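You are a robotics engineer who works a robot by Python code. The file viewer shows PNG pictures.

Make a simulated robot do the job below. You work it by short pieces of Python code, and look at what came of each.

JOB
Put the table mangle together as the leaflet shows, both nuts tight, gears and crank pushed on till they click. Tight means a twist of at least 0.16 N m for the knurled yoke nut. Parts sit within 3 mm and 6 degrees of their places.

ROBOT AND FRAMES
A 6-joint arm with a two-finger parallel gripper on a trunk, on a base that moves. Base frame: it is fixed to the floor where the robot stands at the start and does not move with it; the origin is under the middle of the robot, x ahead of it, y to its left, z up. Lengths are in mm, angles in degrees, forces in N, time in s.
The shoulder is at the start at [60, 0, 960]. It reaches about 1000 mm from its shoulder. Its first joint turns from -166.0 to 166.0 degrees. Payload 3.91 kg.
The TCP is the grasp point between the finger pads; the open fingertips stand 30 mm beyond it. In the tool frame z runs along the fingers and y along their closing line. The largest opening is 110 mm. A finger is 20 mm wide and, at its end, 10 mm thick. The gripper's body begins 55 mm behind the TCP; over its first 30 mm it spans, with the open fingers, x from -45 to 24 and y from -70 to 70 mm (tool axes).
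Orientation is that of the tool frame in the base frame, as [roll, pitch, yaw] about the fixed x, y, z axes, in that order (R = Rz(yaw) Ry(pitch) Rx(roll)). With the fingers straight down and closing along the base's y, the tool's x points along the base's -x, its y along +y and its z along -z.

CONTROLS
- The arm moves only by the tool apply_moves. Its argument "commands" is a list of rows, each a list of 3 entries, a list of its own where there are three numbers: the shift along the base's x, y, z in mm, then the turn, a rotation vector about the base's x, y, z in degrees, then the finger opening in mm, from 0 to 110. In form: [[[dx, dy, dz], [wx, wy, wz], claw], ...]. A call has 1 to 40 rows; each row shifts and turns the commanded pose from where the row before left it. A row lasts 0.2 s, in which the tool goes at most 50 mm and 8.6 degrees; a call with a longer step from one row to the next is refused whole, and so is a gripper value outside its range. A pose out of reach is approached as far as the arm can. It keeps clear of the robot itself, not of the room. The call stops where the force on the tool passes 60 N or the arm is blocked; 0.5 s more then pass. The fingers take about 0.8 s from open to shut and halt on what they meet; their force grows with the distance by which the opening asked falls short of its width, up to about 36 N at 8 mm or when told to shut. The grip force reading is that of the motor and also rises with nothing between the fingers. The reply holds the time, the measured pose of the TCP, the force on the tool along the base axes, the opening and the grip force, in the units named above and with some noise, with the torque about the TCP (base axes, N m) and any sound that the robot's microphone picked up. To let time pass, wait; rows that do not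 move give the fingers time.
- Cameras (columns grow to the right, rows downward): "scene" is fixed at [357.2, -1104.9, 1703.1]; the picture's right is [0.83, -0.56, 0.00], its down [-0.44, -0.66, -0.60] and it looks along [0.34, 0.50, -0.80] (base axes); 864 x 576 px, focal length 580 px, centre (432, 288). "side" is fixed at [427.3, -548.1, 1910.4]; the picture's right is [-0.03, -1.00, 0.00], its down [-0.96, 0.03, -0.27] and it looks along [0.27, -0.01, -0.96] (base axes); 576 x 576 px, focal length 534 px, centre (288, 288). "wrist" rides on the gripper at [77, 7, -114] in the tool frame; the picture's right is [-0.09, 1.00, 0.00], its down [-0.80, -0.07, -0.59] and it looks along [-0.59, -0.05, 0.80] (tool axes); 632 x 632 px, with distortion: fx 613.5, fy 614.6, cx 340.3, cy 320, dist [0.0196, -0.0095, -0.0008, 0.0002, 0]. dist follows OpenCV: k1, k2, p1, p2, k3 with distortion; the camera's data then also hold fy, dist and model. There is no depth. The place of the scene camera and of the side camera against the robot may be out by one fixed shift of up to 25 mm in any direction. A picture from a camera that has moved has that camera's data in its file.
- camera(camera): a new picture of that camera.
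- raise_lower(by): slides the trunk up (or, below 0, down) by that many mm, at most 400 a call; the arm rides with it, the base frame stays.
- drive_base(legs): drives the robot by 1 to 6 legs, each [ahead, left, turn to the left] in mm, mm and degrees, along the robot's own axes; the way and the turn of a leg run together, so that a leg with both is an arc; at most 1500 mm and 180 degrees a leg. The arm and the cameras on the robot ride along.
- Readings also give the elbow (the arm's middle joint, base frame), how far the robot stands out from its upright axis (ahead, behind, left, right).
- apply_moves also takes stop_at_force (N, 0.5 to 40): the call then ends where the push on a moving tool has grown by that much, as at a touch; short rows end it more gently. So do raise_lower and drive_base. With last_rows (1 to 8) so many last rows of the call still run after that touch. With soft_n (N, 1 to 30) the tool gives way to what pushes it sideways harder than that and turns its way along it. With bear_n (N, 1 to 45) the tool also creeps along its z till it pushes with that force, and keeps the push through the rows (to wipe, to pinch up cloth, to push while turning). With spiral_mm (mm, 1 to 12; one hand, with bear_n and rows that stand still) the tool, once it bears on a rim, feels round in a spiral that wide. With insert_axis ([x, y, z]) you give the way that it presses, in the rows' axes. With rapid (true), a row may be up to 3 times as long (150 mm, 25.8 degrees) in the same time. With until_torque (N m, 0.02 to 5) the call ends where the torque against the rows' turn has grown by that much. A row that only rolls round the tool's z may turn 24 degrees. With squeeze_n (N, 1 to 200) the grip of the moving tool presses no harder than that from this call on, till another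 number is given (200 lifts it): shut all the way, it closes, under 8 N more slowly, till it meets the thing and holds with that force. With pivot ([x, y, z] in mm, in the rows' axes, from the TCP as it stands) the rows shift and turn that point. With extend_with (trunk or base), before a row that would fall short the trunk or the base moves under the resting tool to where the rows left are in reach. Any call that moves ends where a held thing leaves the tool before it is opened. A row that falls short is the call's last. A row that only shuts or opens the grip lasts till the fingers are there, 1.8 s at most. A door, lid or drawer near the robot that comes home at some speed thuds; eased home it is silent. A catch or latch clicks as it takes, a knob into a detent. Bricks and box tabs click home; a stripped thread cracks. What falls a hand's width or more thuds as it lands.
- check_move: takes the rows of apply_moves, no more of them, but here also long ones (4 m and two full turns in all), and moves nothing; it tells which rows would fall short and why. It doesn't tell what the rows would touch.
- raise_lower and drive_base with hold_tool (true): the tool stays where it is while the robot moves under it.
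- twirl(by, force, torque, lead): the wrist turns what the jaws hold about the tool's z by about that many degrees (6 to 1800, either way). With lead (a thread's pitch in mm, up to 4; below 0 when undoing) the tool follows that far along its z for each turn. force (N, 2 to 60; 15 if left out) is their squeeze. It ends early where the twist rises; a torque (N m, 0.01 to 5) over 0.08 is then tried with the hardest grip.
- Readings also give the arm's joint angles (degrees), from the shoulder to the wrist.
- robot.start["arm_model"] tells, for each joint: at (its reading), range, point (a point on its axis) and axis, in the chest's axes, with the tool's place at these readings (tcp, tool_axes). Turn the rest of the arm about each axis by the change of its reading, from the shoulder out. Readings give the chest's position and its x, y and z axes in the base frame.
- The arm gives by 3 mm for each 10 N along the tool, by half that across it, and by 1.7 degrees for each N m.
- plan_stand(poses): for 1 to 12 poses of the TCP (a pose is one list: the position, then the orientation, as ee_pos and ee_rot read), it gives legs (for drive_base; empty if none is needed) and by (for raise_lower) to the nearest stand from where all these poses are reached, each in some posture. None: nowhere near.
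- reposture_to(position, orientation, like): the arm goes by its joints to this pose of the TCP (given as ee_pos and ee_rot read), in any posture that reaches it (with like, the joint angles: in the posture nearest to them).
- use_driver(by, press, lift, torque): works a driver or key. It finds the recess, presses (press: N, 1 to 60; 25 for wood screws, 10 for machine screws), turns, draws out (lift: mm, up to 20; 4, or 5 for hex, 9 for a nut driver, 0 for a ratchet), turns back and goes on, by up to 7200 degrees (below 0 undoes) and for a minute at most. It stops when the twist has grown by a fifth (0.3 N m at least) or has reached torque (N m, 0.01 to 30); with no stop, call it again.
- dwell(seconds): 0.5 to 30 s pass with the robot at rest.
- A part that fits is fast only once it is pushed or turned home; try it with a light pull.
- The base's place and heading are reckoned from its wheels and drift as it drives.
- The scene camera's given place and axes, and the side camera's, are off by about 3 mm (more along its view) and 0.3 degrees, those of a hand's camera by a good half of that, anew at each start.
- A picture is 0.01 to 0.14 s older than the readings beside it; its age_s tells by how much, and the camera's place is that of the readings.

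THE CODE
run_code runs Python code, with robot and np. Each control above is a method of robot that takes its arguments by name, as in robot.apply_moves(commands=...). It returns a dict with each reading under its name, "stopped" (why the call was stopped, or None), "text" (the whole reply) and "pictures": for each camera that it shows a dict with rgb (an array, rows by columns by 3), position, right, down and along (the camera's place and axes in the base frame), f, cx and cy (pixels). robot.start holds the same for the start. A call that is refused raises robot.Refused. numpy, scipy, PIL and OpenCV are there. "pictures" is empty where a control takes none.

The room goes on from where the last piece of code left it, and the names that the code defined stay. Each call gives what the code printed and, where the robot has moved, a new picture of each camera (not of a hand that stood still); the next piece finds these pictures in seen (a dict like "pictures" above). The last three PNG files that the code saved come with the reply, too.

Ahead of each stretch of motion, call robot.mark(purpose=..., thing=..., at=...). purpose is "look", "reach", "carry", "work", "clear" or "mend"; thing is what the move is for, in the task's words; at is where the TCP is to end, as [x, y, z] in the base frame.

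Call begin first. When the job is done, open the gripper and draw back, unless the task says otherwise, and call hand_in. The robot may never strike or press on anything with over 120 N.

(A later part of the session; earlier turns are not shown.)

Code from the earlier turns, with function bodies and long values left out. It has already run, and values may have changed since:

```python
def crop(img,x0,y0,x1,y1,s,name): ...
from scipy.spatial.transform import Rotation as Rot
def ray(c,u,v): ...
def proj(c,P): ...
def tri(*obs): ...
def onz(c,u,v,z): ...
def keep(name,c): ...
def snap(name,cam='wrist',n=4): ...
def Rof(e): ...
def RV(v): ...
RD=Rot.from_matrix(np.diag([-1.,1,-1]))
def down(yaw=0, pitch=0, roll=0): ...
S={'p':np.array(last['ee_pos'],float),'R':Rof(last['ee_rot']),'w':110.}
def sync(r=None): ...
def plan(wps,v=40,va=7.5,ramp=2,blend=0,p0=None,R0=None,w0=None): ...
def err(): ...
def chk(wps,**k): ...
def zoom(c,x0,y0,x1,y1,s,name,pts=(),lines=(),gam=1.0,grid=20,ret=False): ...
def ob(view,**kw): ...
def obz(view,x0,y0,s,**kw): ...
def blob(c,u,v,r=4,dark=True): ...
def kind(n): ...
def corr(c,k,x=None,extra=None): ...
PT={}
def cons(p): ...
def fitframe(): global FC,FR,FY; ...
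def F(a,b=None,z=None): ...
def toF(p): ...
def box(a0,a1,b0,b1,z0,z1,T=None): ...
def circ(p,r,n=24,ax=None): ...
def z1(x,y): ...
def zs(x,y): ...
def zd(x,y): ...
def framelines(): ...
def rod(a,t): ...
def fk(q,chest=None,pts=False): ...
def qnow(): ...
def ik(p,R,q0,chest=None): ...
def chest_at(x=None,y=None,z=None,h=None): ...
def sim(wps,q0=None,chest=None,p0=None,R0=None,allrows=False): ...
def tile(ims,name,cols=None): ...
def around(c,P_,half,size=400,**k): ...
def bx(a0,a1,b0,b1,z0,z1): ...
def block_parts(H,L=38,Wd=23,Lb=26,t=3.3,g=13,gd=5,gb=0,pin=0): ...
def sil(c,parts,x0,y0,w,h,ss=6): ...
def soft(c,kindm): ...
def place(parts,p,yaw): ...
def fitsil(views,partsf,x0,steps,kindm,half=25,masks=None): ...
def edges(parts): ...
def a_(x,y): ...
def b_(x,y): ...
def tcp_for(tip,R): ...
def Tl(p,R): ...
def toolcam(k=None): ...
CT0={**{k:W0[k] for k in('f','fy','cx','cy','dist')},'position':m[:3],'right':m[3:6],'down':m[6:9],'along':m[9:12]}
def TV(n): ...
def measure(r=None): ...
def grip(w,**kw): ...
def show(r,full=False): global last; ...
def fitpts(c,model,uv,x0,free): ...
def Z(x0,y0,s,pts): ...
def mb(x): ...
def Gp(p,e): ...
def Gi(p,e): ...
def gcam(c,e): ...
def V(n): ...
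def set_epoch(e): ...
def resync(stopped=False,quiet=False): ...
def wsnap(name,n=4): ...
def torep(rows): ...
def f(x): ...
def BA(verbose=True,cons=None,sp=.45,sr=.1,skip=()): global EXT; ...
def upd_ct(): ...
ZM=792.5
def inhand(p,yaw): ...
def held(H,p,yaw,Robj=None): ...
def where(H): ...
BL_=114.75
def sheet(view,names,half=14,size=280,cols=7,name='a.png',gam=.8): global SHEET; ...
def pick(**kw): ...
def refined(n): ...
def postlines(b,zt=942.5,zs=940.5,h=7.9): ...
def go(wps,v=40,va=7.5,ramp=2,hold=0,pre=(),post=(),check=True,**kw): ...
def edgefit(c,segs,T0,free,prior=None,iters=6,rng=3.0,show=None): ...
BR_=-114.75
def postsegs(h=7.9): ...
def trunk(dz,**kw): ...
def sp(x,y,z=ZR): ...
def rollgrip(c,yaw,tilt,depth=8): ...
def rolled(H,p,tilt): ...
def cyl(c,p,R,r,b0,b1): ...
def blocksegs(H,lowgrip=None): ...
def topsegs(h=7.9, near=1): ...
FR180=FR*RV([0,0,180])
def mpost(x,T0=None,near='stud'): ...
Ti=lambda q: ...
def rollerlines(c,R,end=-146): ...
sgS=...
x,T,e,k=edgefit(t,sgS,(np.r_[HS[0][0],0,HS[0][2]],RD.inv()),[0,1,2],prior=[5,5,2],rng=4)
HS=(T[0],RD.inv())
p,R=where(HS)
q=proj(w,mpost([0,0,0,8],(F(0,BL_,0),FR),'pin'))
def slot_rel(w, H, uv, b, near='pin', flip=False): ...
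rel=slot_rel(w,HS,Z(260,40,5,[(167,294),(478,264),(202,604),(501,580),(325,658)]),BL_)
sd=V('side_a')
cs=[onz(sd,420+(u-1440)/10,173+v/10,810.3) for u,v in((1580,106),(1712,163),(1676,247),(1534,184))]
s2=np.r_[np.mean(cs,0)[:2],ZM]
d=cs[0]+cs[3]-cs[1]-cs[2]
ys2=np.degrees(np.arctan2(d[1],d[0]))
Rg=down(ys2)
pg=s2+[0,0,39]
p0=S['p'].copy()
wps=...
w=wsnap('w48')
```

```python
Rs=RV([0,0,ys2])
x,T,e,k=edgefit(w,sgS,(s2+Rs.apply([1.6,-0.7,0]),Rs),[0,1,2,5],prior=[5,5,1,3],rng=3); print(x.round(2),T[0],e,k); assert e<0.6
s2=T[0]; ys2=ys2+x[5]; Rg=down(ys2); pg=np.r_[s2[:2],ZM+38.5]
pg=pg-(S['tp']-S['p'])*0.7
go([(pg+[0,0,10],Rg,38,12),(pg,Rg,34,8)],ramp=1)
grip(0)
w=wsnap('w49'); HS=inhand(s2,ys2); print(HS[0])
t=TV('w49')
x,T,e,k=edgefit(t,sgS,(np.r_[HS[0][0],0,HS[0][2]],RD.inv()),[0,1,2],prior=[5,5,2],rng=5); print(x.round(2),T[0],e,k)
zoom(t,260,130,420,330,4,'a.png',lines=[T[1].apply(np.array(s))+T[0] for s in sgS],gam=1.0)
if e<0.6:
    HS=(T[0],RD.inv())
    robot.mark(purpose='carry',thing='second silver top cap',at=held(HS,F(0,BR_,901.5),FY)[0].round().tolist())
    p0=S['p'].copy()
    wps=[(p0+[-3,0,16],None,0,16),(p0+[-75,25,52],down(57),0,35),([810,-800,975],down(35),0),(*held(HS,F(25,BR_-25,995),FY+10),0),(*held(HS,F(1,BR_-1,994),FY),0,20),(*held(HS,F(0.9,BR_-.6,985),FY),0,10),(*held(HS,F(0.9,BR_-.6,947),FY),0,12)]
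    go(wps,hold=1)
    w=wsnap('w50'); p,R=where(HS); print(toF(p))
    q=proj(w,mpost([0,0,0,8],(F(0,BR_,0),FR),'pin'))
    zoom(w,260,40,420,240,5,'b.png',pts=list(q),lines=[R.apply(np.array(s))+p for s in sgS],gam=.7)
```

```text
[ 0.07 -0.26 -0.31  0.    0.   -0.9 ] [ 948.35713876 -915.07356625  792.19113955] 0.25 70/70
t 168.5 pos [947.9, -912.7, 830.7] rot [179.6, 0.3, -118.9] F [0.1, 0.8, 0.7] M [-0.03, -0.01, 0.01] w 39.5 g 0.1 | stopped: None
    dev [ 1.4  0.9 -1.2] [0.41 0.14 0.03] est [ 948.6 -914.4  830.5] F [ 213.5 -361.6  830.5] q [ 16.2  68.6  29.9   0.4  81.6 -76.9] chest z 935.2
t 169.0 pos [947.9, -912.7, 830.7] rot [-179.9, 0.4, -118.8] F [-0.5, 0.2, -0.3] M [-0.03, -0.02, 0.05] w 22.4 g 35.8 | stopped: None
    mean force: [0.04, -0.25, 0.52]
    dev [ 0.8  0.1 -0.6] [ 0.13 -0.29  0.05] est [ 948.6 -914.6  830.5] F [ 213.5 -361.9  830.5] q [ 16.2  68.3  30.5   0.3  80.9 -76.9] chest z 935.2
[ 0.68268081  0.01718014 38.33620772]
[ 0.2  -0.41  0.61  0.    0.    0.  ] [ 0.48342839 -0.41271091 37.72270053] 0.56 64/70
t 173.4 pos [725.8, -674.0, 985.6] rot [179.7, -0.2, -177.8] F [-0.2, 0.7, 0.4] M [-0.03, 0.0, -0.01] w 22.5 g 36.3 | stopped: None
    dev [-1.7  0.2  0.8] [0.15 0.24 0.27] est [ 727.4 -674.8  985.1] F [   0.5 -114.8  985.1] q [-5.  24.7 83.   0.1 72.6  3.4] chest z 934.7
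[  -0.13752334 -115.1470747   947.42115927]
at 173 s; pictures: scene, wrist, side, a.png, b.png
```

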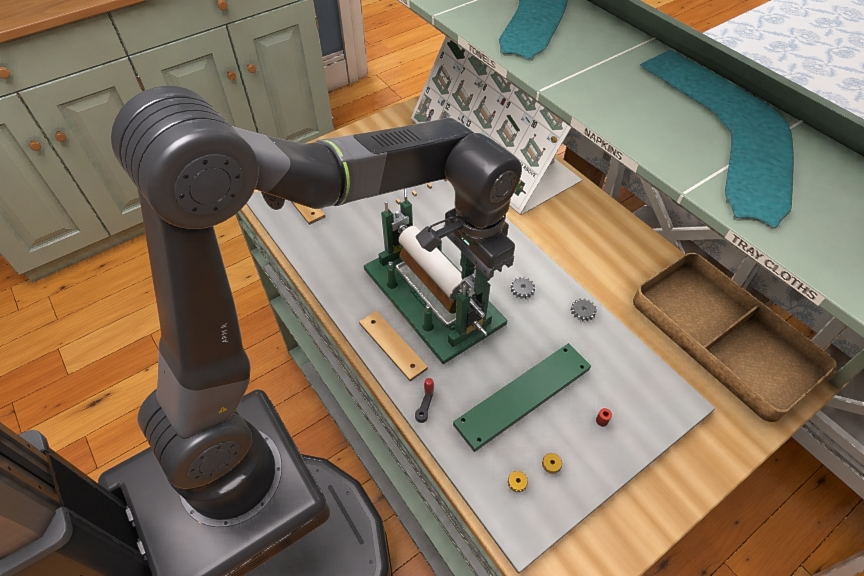

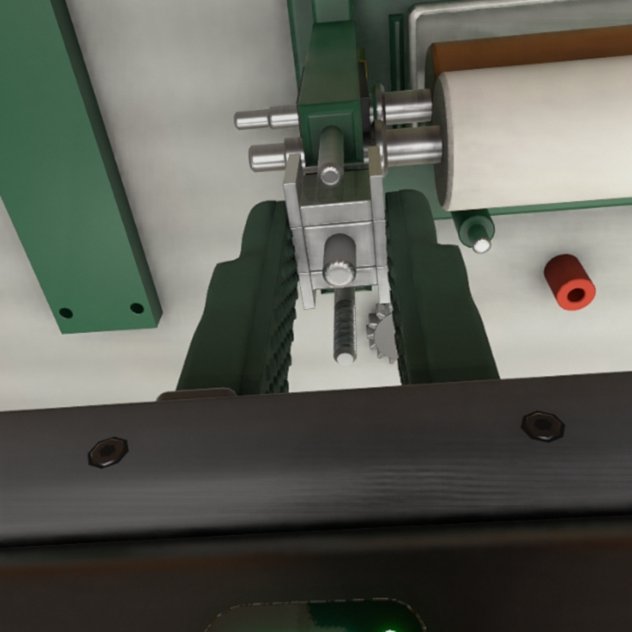

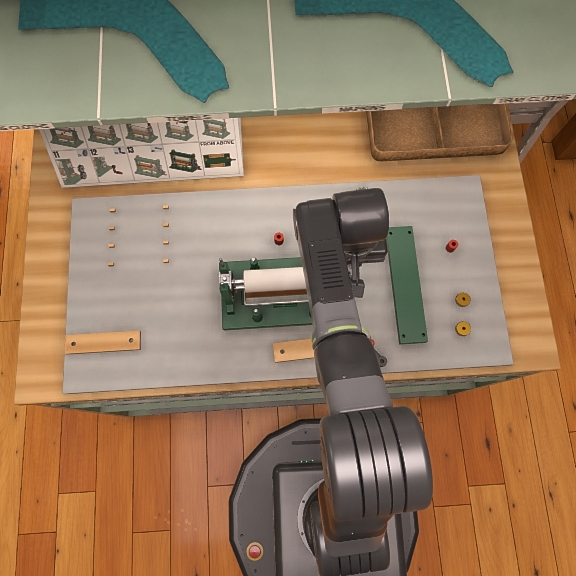

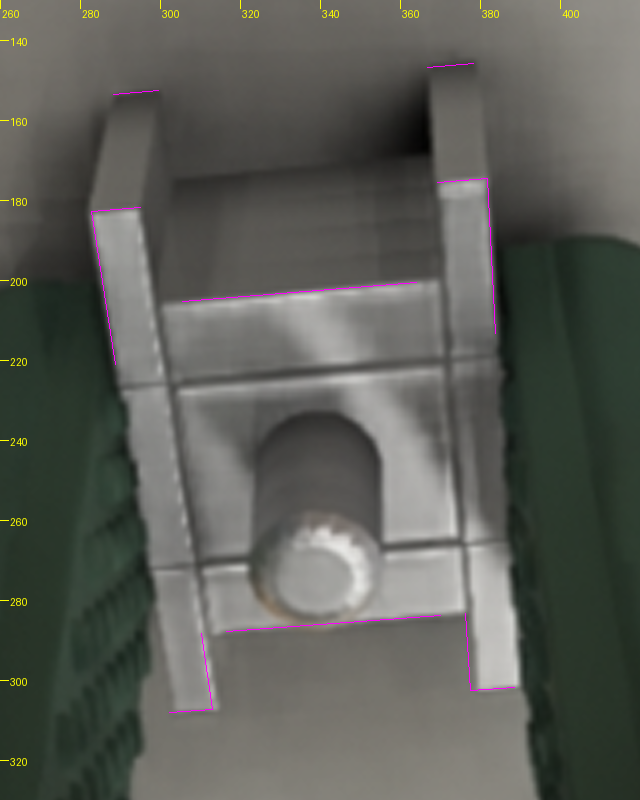

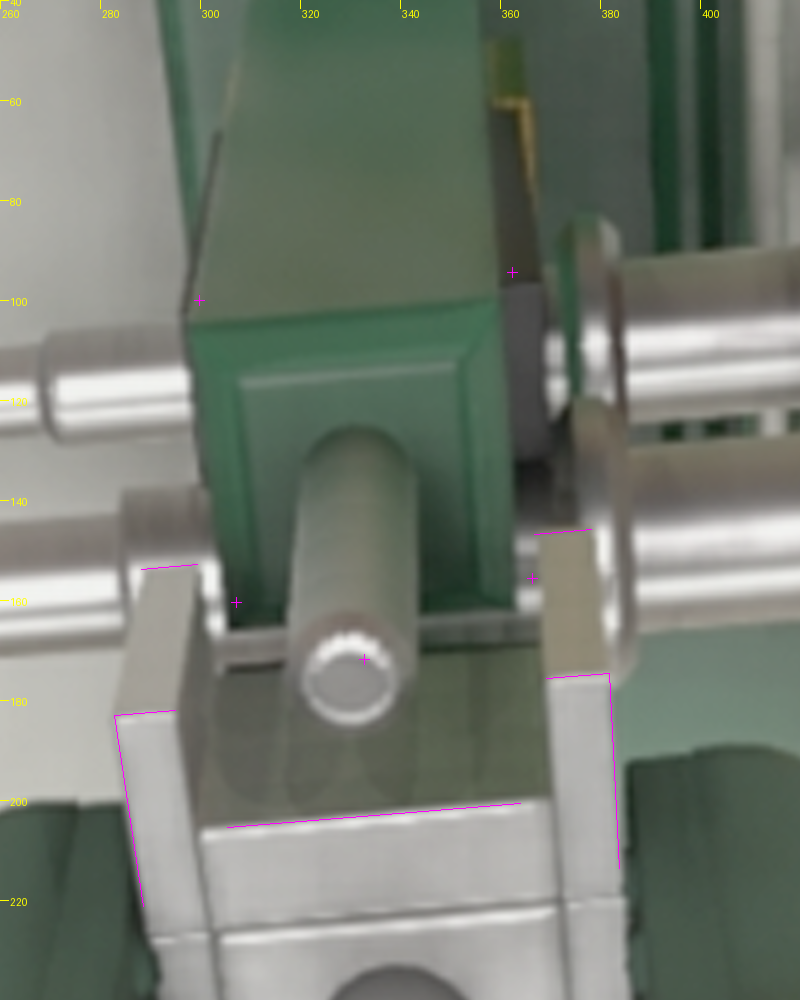

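```python
x,T,e,k=edgefit(TV('w44'),sgS,(np.array([1.2,-.2,36.6]),RD.inv()),[0,1,2],prior=[5,5,2],rng=3); print(T[0],e)
x,T,e,k=edgefit(TV('w50'),sgS,(np.array([1.0,-.2,36.9]),RD.inv()),[0,1,2],prior=[5,5,2],rng=3); print(T[0],e)
HS=(np.array([0.85,-0.25,37.0]),RD.inv())
rel=slot_rel(w,HS,Z(260,40,5,[(187,325),(501,297),(225,633),(516,608),(351,682)]),BR_)
obz('w50',260,40,5,pinFR=(351,682)); ob('w50',studBR=(345.5,360.5),red1=blob(w,576.5,295,12),ykBR=blob(w,66,313,10),ykBL=blob(w,137,308,10),pegBR=blob(w,482,246,10,dark=False))
p0=S['p'].copy(); d=FR.apply([-rel[0],-rel[1],0])
go([(p0+d+[0,0,-2.5],None,0,2),(p0+d+[0,0,-14],None,0,3.5),(p0+d+[0,0,-38],None,0,5),(p0+d+[0,0,-52],None,0,2.5)],ramp=1,stop_at_force=12)
print(toF(where(HS)[0]))
```

```text
[ 1.29149874 -0.20929248 36.56230911] 0.37
[ 1.32526414 -0.08211113 36.06516869] 0.51
post [ 1.28 -0.79  0.    8.11] 0.66 rel [ -1.8    0.56 948.11]
t 177.3 pos [727.2, -673.8, 940.0] rot [179.8, -0.1, -178.1] F [-1.3, -3.3, 0.7] M [-0.05, 0.04, -0.04] w 22.5 g 36.0 | stopped: stopped in row 16: the force on the tool changed by as much as was asked; the commanded pose now lies on the row's line, as far along as the tool got
    stopped in row 16: the force on the tool changed by as much as was asked; the commanded pose now lies on the row's line, as far along as the tool got
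    dev [-1.6  0.2  7. ] [ 0.11  0.12 -0.13] est [ 728.1 -675.1  939.9] F [   1.2 -115.1  939.9] q [-4.9 27.9 86.5  0.1 65.8  3.5] chest z 934.6
[   0.2261238  -115.28678707  902.90134245]
at 177 s; pictures: scene, wrist, side
```

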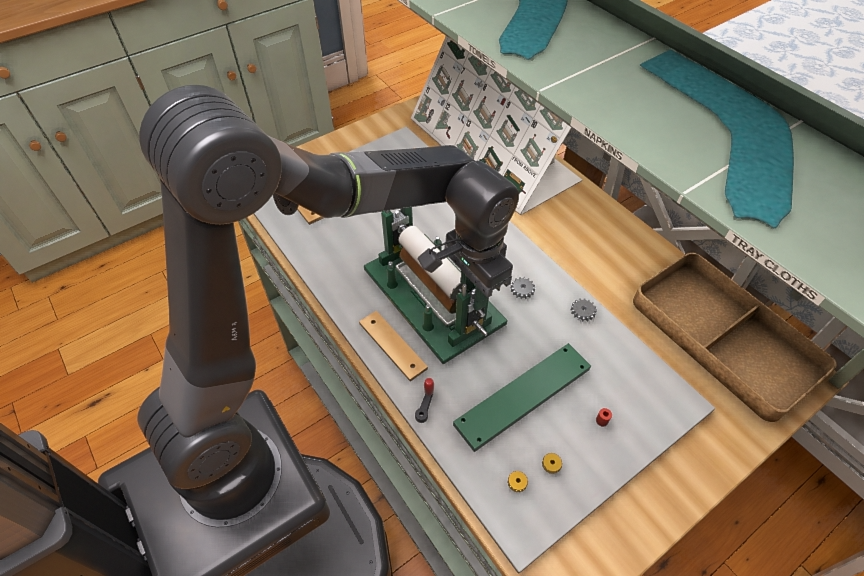

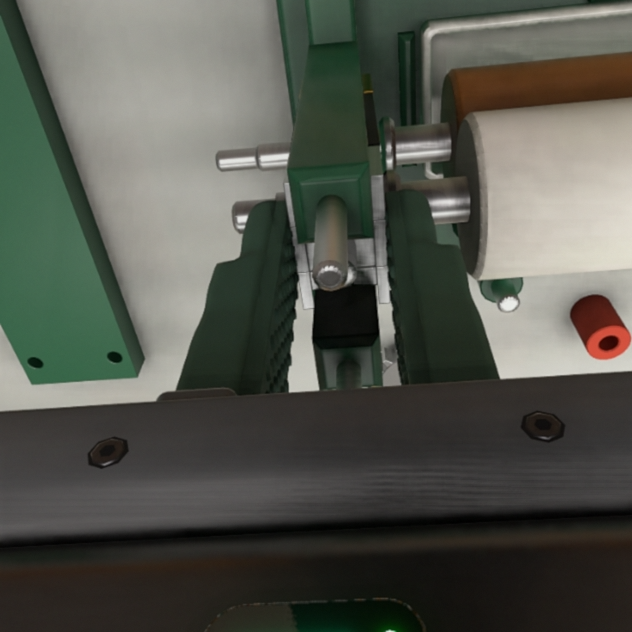

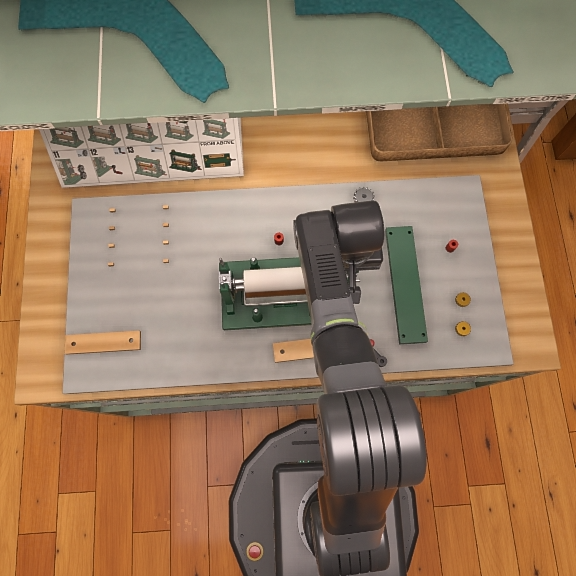

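```python
robot.mark(purpose='clear',thing='second silver top cap',at=(S['p']+[0,0,85]).round().tolist())
grip(32)
wsnap('w51')
r1=np.r_[PT['red1'][:2]+[1,0],ZM]; Rg=down(FY); pg=r1+[0,0,41]
robot.mark(purpose='reach',thing='red rubber buffer',at=pg.round().tolist())
p0=S['p'].copy()
wps=[(p0+[0,0,20],None,32,20),(p0+[0,0,80],None,32),([790,-610,1022],Rg,36),(pg+[0,-3,130],Rg,40),(pg+[0,0,60],Rg,40,30),(pg+[0,0,36],None,40,12)]
go(wps,hold=1)
w=wsnap('w52')
def circfit(c,p0,r,R=None,free=(0,1),arc=(0,360),rng=6,prior=(5,5)):
    t=np.radians(np.arange(arc[0],arc[1]+1,20)); q=np.c_[r*np.cos(t),r*np.sin(t),0*t]
    return edgefit(c,list(zip(q[:-1],q[1:])),(np.array(p0,float),R or Rot.identity()),list(free),prior=list(prior),rng=rng)
u,v=proj(w,r1+[0,0,28]); uv=blob(w,u,v,22); top=onz(w,*uv,820.4); print(top)
zoom(w,280,100,400,260,5,'a.png',lines=[circ(top,10),circ(top,4.5),circ(top-[0,0,28],10)],gam=.8)
```

```text
t 179.2 pos [727.8, -673.8, 939.1] rot [179.8, -0.1, -178.1] F [0.3, 0.3, 0.0] M [-0.02, 0.0, -0.02] w 32.8 g 0.1 | stopped: None
    mean force: [-0.9, -0.55, 0.42]
    dev [ 0.6  0.  -0.5] [-0.01 -0.01  0.02] est [ 728.5 -675.1  939.6] F [   1.5 -115.1  939.6] q [-4.9 27.9 86.5  0.1 65.7  3.5] chest z 934.7
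t 182.3 pos [842.8, -549.6, 870.2] rot [179.9, 0.0, -178.1] F [-0.4, 0.5, 1.0] M [-0.03, -0.01, -0.01] w 40.4 g 0.0 | stopped: None
    dev [-0.8  1.7  0.4] [0.05 0.02 0.02] est [ 844.  -551.   869.7] F [121.1   5.  869.7] q [-15.9  46.5  67.4   0.   66.1  14.6] chest z 935.4
[ 844.8 -552.4  820.4]
at 182 s; pictures: scene, wrist, side, a.png
```

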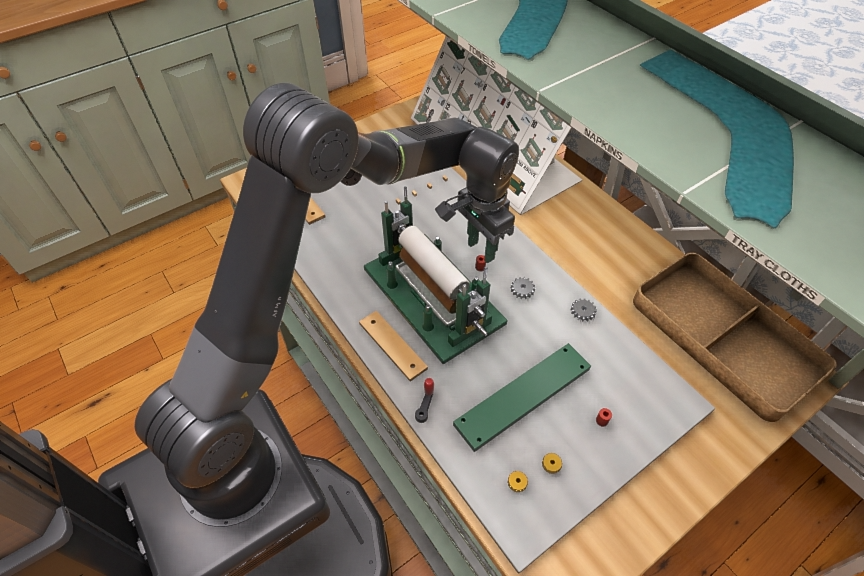

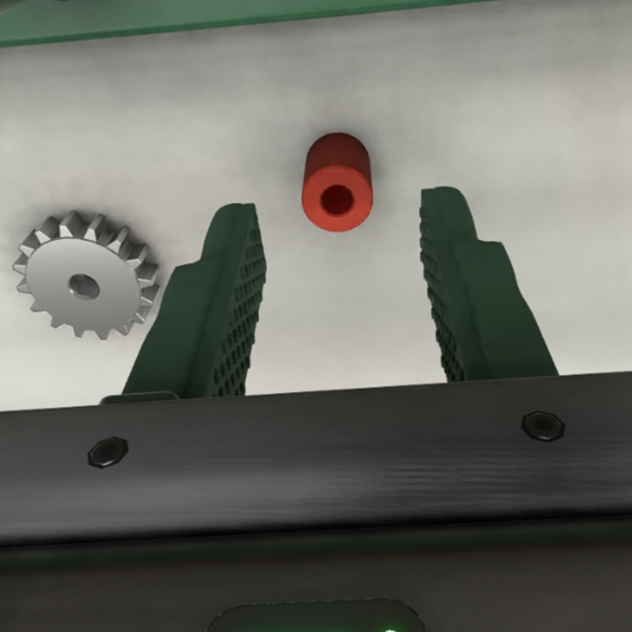

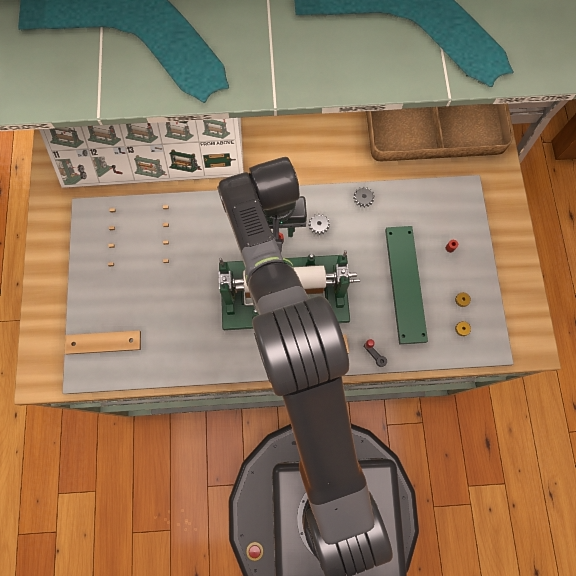

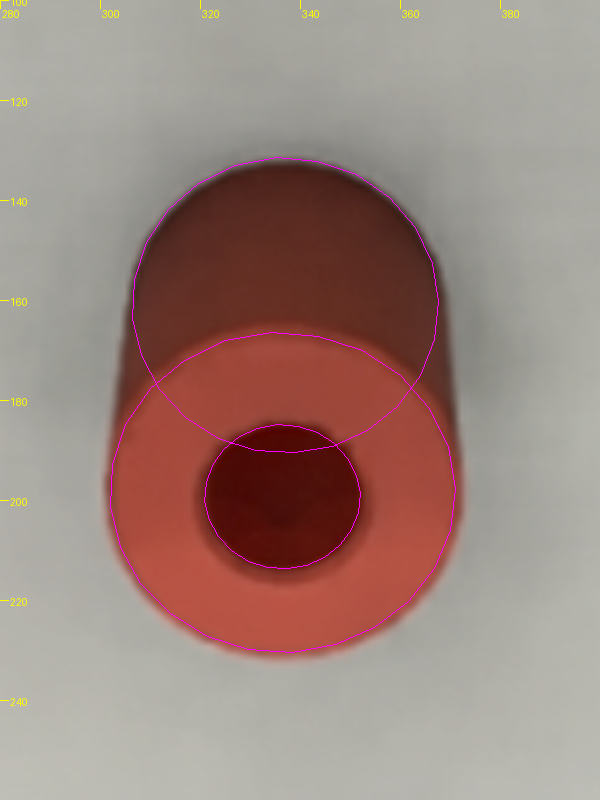

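```python
ob('w52',gear1=blob(w,84,287,20),red1=uv)
RH=27.6
def redsegs():
    def arc(r,z,a0,a1):
        t=np.radians(np.arange(a0,a1+1,15)); q=np.c_[r*np.cos(t),r*np.sin(t),0*t+z]; return list(zip(q[:-1],q[1:]))
    return arc(10.2,0,120,240)+arc(10.2,RH,-60,60)
def red_pick(top):
    r1=np.r_[top[:2],ZM]; pg=r1+[0,0,41]-(S['tp']-S['p'])*0.7
    go([(pg+[0,0,10],Rg,36,14),(pg,Rg,32,8)],ramp=1)
    grip(0,squeeze_n=25)
    wsnap('tmp'); H=inhand(r1,np.degrees(np.arctan2(*(-Rg.apply([1,0,0]))[1::-1]))); print(H[0])
    t=TV('tmp'); x,T,e,k=edgefit(t,redsegs(),(np.r_[H[0][0],0,H[0][2]],RD.inv()),[0,1,2],prior=[5,5,.5],rng=5); print(x.round(2),T[0],e,k)
    return (T[0],RD.inv()),e
HR,e=red_pick(top)
if e<0.7:
    robot.mark(purpose='carry',thing='red rubber buffer',at=held(HR,F(0,BL_,919),FY)[0].round().tolist())
    p0=S['p'].copy()
    wps=[(p0+[0,0,20],None,0,20),([825,-520,985],None,0),(*held(HR,F(40,95,995),FY),0),(*held(HR,F(1,BL_-1,994),FY),0,20),(*held(HR,F(0.8,BL_-.3,985),FY),0,10),(*held(HR,F(0.8,BL_-.3,950),FY),0,20),(*held(HR,F(0.8,BL_-.3,937),FY),0,8)]
    go(wps,hold=1)
    w=wsnap('w53'); p,R=where(HR); print(toF(p))
    q=proj(w,mpost([0,0,0,8],(F(0,BL_,0),FR),'pin'))
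    zoom(w,260,70,420,300,5,'b.png',pts=list(q),lines=[R.apply(np.array(s))+p for s in redsegs()],gam=.7)
```

```text
t 184.0 pos [844.2, -552.0, 832.3] rot [-180.0, -0.1, -178.1] F [0.0, -1.2, 0.0] M [0.0, 0.02, -0.01] w 29.8 g 0.0 | stopped: None
    dev [ 0.8  0.1 -1.1] [-0.02  0.04 -0.05] est [ 845.4 -552.6  832.9] F [122.4   3.4 832.9] q [-15.8  49.5  68.7   0.   61.7  14.4] chest z 935.4
t 185.9 pos [843.8, -551.9, 832.5] rot [-180.0, -0.1, -178.1] F [-0.9, 0.4, 2.8] M [-0.01, 0.07, -0.03] w 19.7 g 21.7 | stopped: None
    mean force: [-0.35, -0.13, 0.87]
    dev [ 0.2  0.1 -0.6] [-0.01  0.02 -0.06] est [ 845.2 -552.6  832.8] F [122.3   3.4 832.8] q [-15.7  49.5  68.7   0.   61.7  14.4] chest z 935.4
[ 0.40946509  0.18430446 40.32414009]
[-0.17 -0.19  0.4   0.    0.    0.  ] [ 0.57735521 -0.19251793 39.92804071] 0.22 32/32
t 190.0 pos [719.6, -442.6, 976.3] rot [-179.9, 0.0, -178.1] F [1.1, 0.4, -1.0] M [-0.01, -0.02, 0.0] w 19.7 g 21.8 | stopped: None
    dev [ 0.1  1.5 -1. ] [-0.03 -0.05 -0.04] est [ 720.8 -444.6  976.4] F [  1.5 115.5 976.4] q [-31.5  29.8  77.1  -0.1  73.   30.2] chest z 936.3
[  0.92987765 115.24710802 936.45420649]
at 190 s; pictures: scene, wrist, side, b.png
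```

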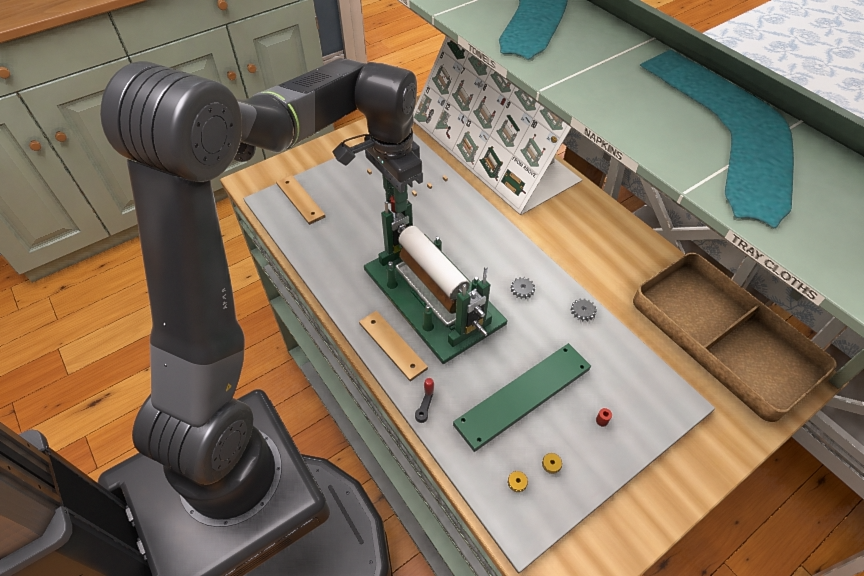

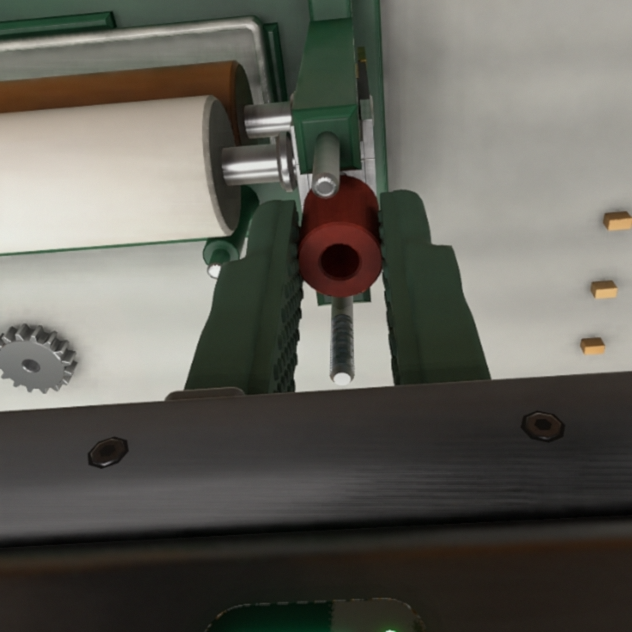

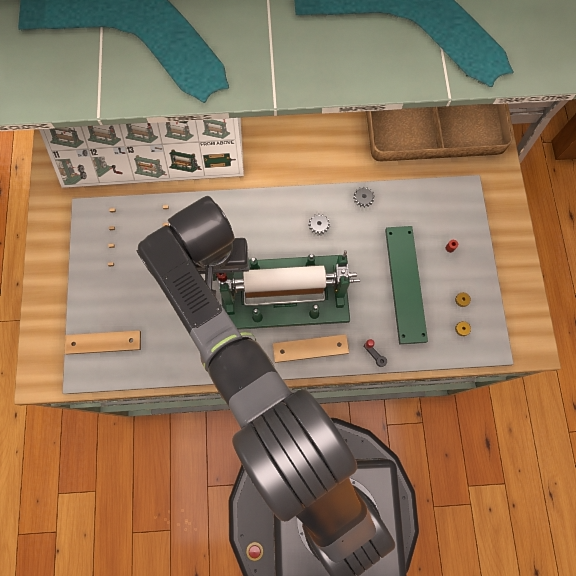

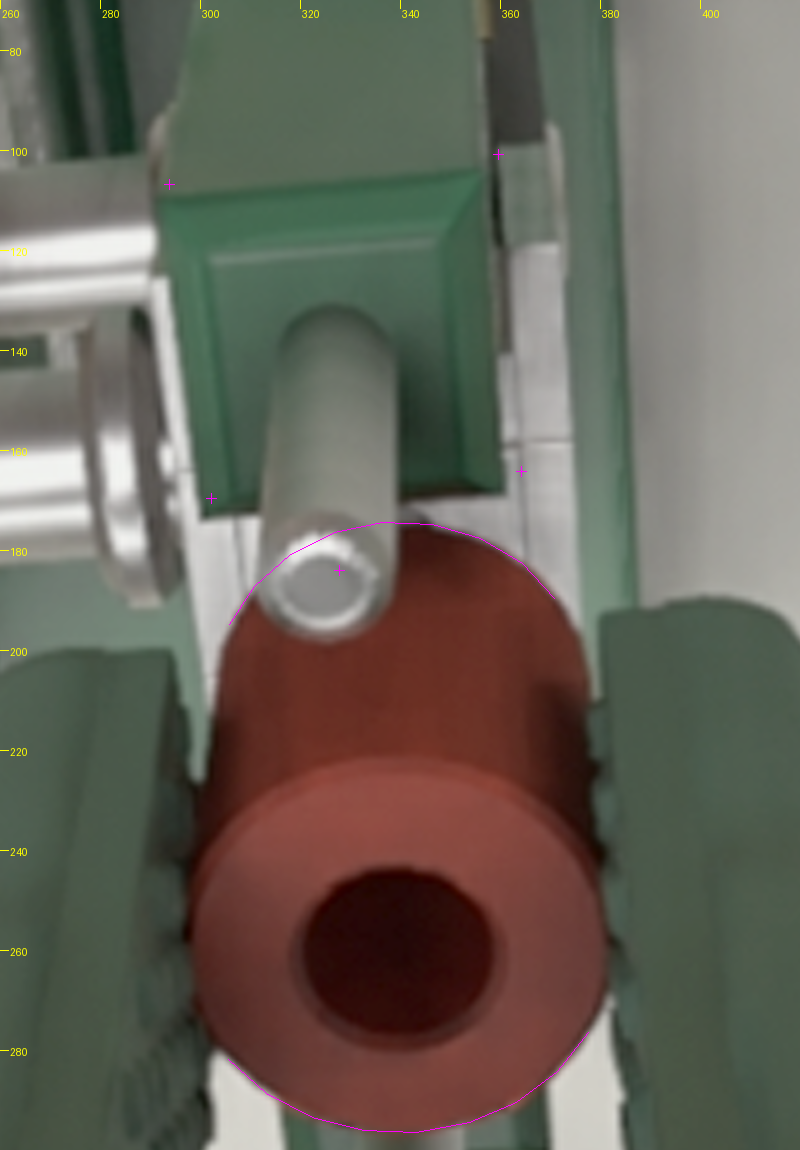

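```python
import inspect
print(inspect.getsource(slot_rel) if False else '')
uv=Z(260,70,5,[(158,197),(482,168),(201,519),(505,493),(324,586)])
print(uv)
rel=slot_rel(w,HR,uv,BL_)
print(rel)
print(S['p'],S['tp'])
zoom(w,260,70,400,210,5,'z1')
```

```text
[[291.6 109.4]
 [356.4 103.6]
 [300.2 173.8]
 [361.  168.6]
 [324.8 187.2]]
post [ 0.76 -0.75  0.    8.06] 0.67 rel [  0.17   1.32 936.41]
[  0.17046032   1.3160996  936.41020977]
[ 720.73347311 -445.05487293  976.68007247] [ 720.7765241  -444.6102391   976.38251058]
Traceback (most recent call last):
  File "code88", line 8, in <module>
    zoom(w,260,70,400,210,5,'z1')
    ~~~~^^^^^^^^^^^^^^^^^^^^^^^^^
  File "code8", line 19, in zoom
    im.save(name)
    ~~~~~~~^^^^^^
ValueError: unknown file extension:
at 190 s; pictures: none, as the robot has not moved
```

```python
zoom(w,240,60,440,260,4,'z1.png')
print(HR)
import pprint
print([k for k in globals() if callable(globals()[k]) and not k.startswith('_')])
```

```text
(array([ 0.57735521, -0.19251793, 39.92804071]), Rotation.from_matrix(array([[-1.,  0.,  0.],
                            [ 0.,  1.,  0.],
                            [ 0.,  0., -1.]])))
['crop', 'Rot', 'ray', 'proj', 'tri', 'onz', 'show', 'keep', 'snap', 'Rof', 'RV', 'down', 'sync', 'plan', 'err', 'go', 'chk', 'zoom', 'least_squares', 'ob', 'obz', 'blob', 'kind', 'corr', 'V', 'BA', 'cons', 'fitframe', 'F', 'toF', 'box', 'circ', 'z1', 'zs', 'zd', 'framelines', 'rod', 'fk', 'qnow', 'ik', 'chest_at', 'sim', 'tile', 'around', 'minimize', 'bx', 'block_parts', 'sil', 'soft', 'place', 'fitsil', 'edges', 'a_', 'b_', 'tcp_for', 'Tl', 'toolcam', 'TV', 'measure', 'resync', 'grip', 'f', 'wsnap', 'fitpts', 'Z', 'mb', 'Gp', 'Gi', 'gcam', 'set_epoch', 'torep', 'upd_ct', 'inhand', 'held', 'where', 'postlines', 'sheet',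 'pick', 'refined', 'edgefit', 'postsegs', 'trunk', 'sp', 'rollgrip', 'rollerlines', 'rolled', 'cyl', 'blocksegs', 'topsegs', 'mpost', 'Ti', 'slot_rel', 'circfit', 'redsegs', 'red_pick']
at 190 s; pictures: z1.png
```

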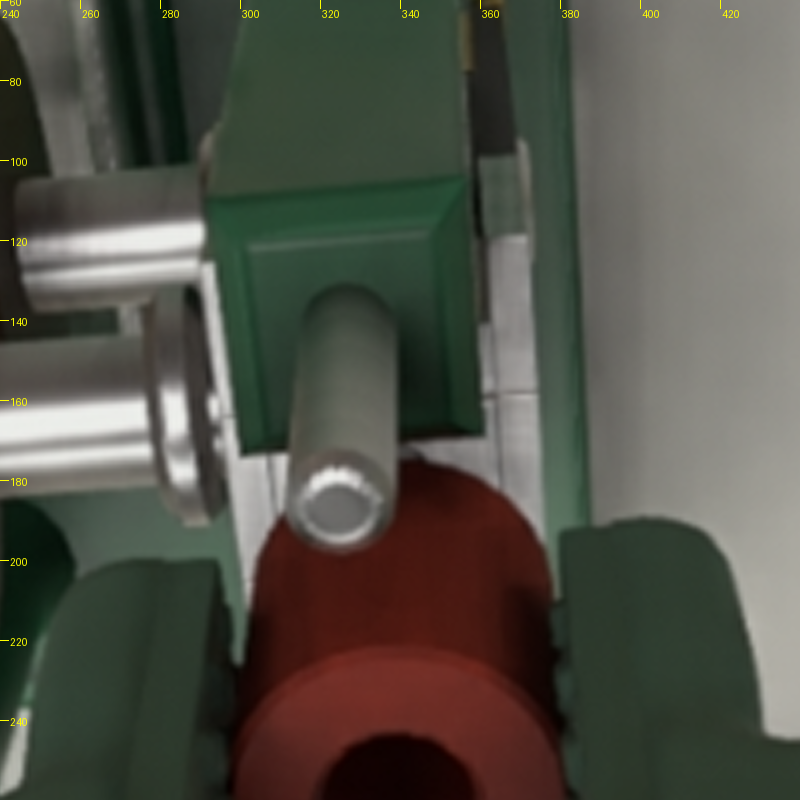

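```python
robot.mark(purpose="carry",thing="red buffer (left)",at=[720.6,-446.2,959])
d=-(F(rel[0],rel[1],0)-F(0,0,0))
p0=S['p'].copy()
p1=p0+d+np.array([0,0,-2.0])
p2=p1.copy(); p2[2]=p0[2]-(936.4-914.5)
r=go([(p1,None,None,3),(p2,None,None,4)],stop_at_force=11)
print(where(HR))
w=wsnap('w54')
zoom(w,200,60,480,340,3,'z1.png')
```

```text
t 192.2 pos [721.1, -444.9, 959.7] rot [-180.0, 0.0, -178.1] F [-0.9, 2.0, 3.0] M [0.01, 0.01, -0.03] w 19.7 g 21.5 | stopped: stopped in row 7: the force on the tool changed by as much as was asked; the commanded pose now lies on the row's line, as far along as the tool got
    stopped in row 7: the force on the tool changed by as much as was asked; the commanded pose now lies on the row's line, as far along as the tool got
    dev [ 1.1 -0.1  4.7] [-0.02  0.01 -0.06] est [ 721.7 -446.5  959.5] F [  2.3 113.6 959.5] q [-31.2  30.6  78.7  -0.1  70.6  29.9] chest z 936.2
(array([ 721.11971723, -446.70109133,  919.54650706]), Rotation.from_matrix(array([[ 0.99948909, -0.03196182,  0.000039  ],
                            [ 0.0319618 ,  0.999489  ,  0.00041797],
                            [-0.00005233, -0.00041651,  0.99999991]])))
at 192 s; pictures: scene, wrist, side, z1.png
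```

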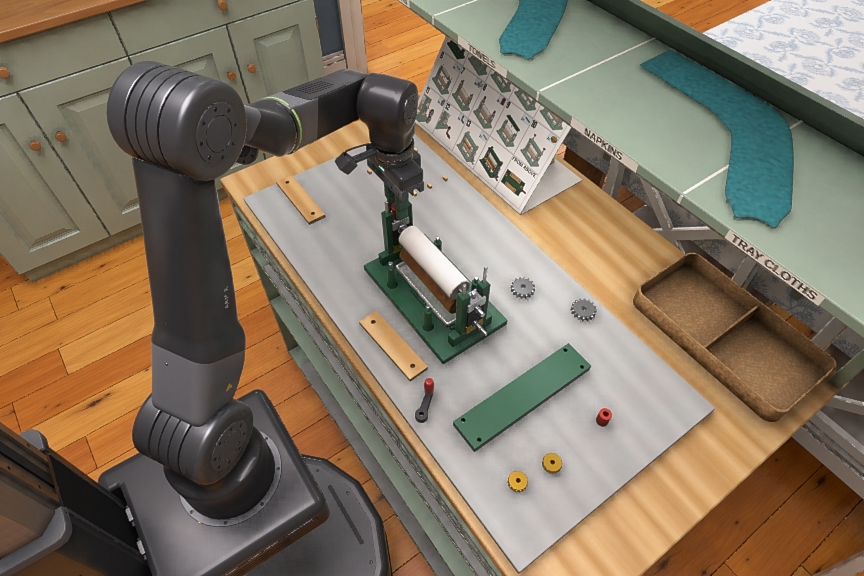

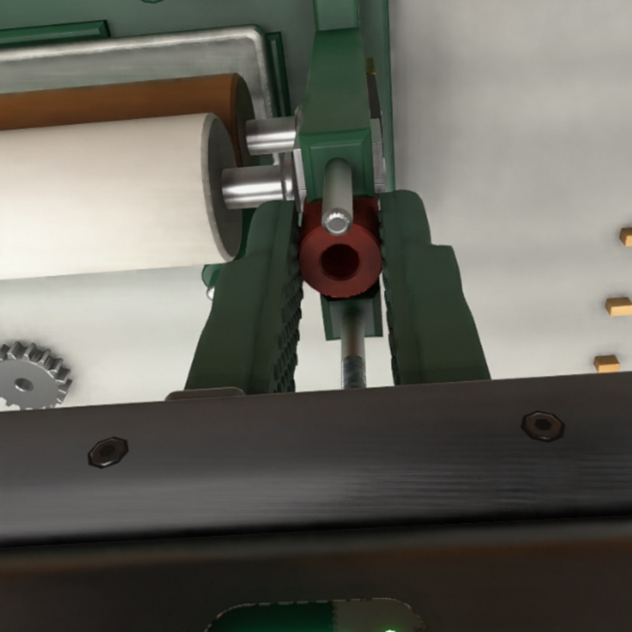

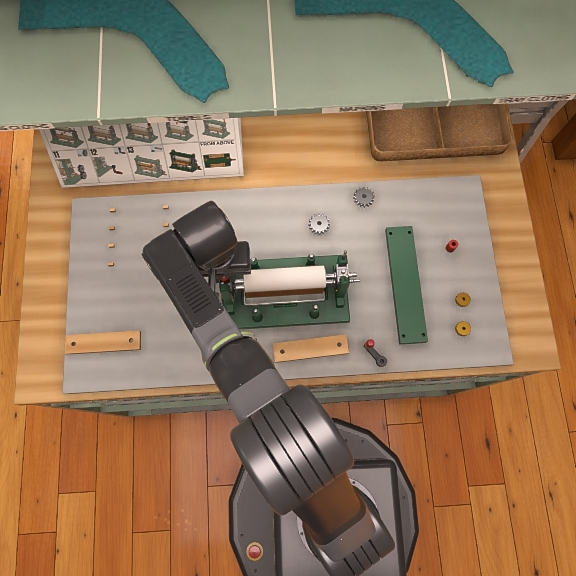

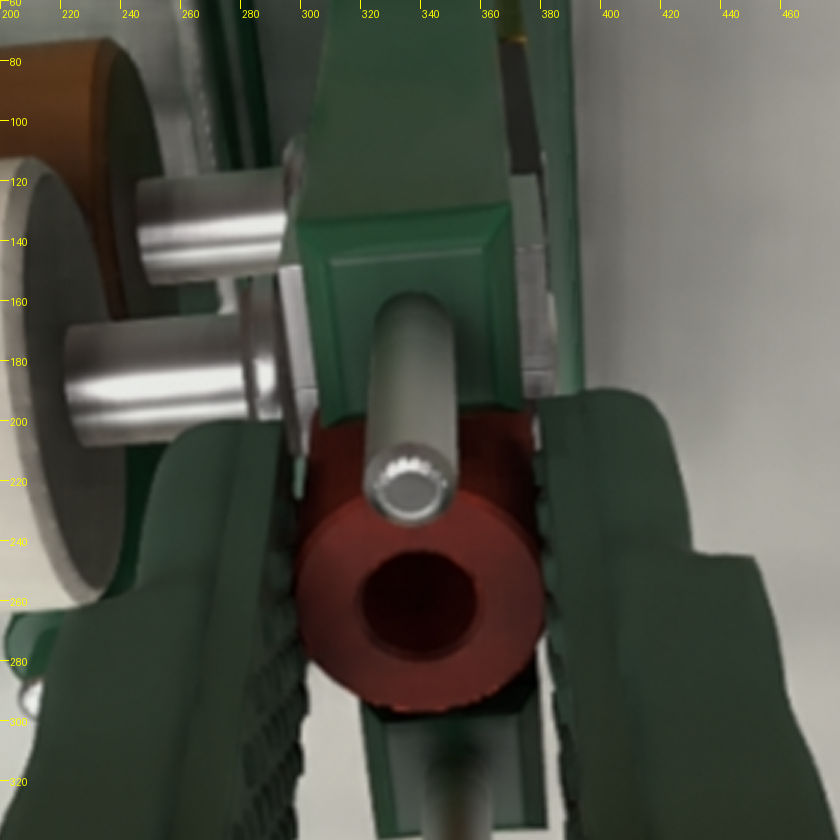

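```python
import dis
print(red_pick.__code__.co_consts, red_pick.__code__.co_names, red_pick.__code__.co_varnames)
dis.dis(red_pick)
print(PT['red2'])
```

```text
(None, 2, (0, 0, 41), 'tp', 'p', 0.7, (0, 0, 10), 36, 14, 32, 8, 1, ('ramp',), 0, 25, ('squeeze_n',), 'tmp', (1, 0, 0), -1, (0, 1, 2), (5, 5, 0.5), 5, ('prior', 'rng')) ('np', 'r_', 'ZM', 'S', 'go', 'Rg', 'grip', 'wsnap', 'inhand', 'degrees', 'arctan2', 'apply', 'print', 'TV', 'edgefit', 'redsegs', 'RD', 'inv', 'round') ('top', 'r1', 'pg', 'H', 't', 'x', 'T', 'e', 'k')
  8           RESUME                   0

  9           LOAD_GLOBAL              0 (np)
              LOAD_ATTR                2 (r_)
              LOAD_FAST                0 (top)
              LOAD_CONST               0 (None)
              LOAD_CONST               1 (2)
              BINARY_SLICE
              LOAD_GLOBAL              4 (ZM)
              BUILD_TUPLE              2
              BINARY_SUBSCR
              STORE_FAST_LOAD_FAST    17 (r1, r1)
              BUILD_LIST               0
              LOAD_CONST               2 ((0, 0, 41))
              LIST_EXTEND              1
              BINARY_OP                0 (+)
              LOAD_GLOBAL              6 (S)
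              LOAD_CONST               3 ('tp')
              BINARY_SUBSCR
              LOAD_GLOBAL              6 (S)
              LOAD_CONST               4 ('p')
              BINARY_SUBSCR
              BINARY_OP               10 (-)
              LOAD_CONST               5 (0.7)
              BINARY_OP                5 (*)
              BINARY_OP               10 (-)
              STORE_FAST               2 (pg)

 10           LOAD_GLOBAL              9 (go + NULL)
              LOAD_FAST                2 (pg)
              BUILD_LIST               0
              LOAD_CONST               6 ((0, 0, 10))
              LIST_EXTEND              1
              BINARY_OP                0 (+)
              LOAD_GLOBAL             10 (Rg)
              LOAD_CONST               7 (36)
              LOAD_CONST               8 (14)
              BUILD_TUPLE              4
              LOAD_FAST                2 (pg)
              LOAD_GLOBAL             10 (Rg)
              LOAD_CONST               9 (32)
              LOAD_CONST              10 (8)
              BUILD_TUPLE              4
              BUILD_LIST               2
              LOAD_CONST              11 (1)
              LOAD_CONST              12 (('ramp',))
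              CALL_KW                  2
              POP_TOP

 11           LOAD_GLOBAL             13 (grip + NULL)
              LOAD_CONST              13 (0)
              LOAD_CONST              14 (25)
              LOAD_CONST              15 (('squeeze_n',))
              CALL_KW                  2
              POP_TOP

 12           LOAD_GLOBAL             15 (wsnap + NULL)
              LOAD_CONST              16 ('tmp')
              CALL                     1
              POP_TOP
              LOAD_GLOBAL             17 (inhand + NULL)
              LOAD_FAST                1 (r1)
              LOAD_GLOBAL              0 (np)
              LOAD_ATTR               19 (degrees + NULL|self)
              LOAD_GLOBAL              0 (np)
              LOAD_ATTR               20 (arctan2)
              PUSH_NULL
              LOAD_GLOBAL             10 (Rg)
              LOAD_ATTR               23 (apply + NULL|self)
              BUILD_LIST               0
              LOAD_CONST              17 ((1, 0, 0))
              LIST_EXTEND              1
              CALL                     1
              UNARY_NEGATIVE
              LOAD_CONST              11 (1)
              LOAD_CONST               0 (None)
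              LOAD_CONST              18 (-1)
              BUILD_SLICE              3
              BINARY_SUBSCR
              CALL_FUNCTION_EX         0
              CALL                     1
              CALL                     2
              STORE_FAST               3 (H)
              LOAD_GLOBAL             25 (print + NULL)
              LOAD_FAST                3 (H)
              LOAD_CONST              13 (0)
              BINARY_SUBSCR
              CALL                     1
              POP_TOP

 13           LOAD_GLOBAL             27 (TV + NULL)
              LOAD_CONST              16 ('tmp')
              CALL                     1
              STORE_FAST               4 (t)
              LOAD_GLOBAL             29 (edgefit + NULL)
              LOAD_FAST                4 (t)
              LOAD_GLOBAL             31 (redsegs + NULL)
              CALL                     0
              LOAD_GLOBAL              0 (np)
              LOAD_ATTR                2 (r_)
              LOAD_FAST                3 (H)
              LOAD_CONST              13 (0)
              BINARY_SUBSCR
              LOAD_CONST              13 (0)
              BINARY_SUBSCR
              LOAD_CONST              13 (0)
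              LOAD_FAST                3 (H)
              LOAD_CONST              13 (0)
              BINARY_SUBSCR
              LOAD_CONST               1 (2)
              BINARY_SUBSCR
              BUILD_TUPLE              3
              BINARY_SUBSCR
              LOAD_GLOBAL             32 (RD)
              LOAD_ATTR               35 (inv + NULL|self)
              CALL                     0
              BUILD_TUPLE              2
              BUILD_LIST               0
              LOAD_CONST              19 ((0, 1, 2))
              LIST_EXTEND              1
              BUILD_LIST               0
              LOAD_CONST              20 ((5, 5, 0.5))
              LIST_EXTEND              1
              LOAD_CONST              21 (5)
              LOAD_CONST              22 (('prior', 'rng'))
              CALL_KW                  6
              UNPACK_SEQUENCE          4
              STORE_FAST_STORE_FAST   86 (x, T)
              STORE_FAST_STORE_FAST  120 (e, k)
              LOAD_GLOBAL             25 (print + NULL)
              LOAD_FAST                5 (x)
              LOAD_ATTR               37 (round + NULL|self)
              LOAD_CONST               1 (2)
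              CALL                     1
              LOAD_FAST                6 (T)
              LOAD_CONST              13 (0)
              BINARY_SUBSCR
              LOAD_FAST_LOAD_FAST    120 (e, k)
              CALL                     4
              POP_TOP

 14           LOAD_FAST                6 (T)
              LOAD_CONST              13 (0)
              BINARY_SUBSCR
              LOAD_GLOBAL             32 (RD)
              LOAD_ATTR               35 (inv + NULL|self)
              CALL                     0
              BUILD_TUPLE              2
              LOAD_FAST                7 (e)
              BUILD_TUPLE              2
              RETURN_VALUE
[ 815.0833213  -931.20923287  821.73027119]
at 192 s; pictures: none, as the robot has not moved
```

```python
robot.mark(purpose="clear",thing="red buffer (left)",at=[721,-447,1030])
grip(30,squeeze_n=200)
p=S['p'].copy()
Rg=down(FY-8)
robot.mark(purpose="reach",thing="red buffer 2",at=[815,-931,869])
r=go([(p+[0,0,25],None,32,15),(p+[4,-10,68],None,36),(np.array([760,-690,1035.]),None,40),(np.array([812,-900,960.]),Rg,40),(np.array([815,-931,869.]),Rg,40,25)],v=48)
w=wsnap('w55')
zoom(w,200,40,480,320,3,'z1.png')
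```

```text
t 192.9 pos [720.5, -446.3, 957.8] rot [-179.9, -0.1, -178.1] F [-0.2, 0.2, 0.5] M [-0.01, 0.02, -0.02] w 29.9 g 0.1 | stopped: None
    mean force: [-0.44, 1.07, 1.36]
    dev [ 0.5 -0.9 -2. ] [-0.09  0.07 -0.02] est [ 722.  -446.9  958.4] F [  2.6 113.1 958.4] q [-31.1  30.8  78.6  -0.1  70.6  29.8] chest z 936.3
t 197.6 pos [812.7, -927.6, 869.8] rot [179.9, 0.1, 174.2] F [-0.2, -0.7, 0.3] M [-0.02, -0.01, -0.01] w 39.9 g 0.0 | stopped: None
    dev [-2.2  2.2  0.5] [ 0.09 -0.11  0.35] est [ 813.8 -929.8  869.3] F [  78.3 -372.6  869.3] q [ 20.9  49.3  62.2   0.1  68.3 -14.7] chest z 936.9
at 198 s; pictures: scene, wrist, side, z1.png
```

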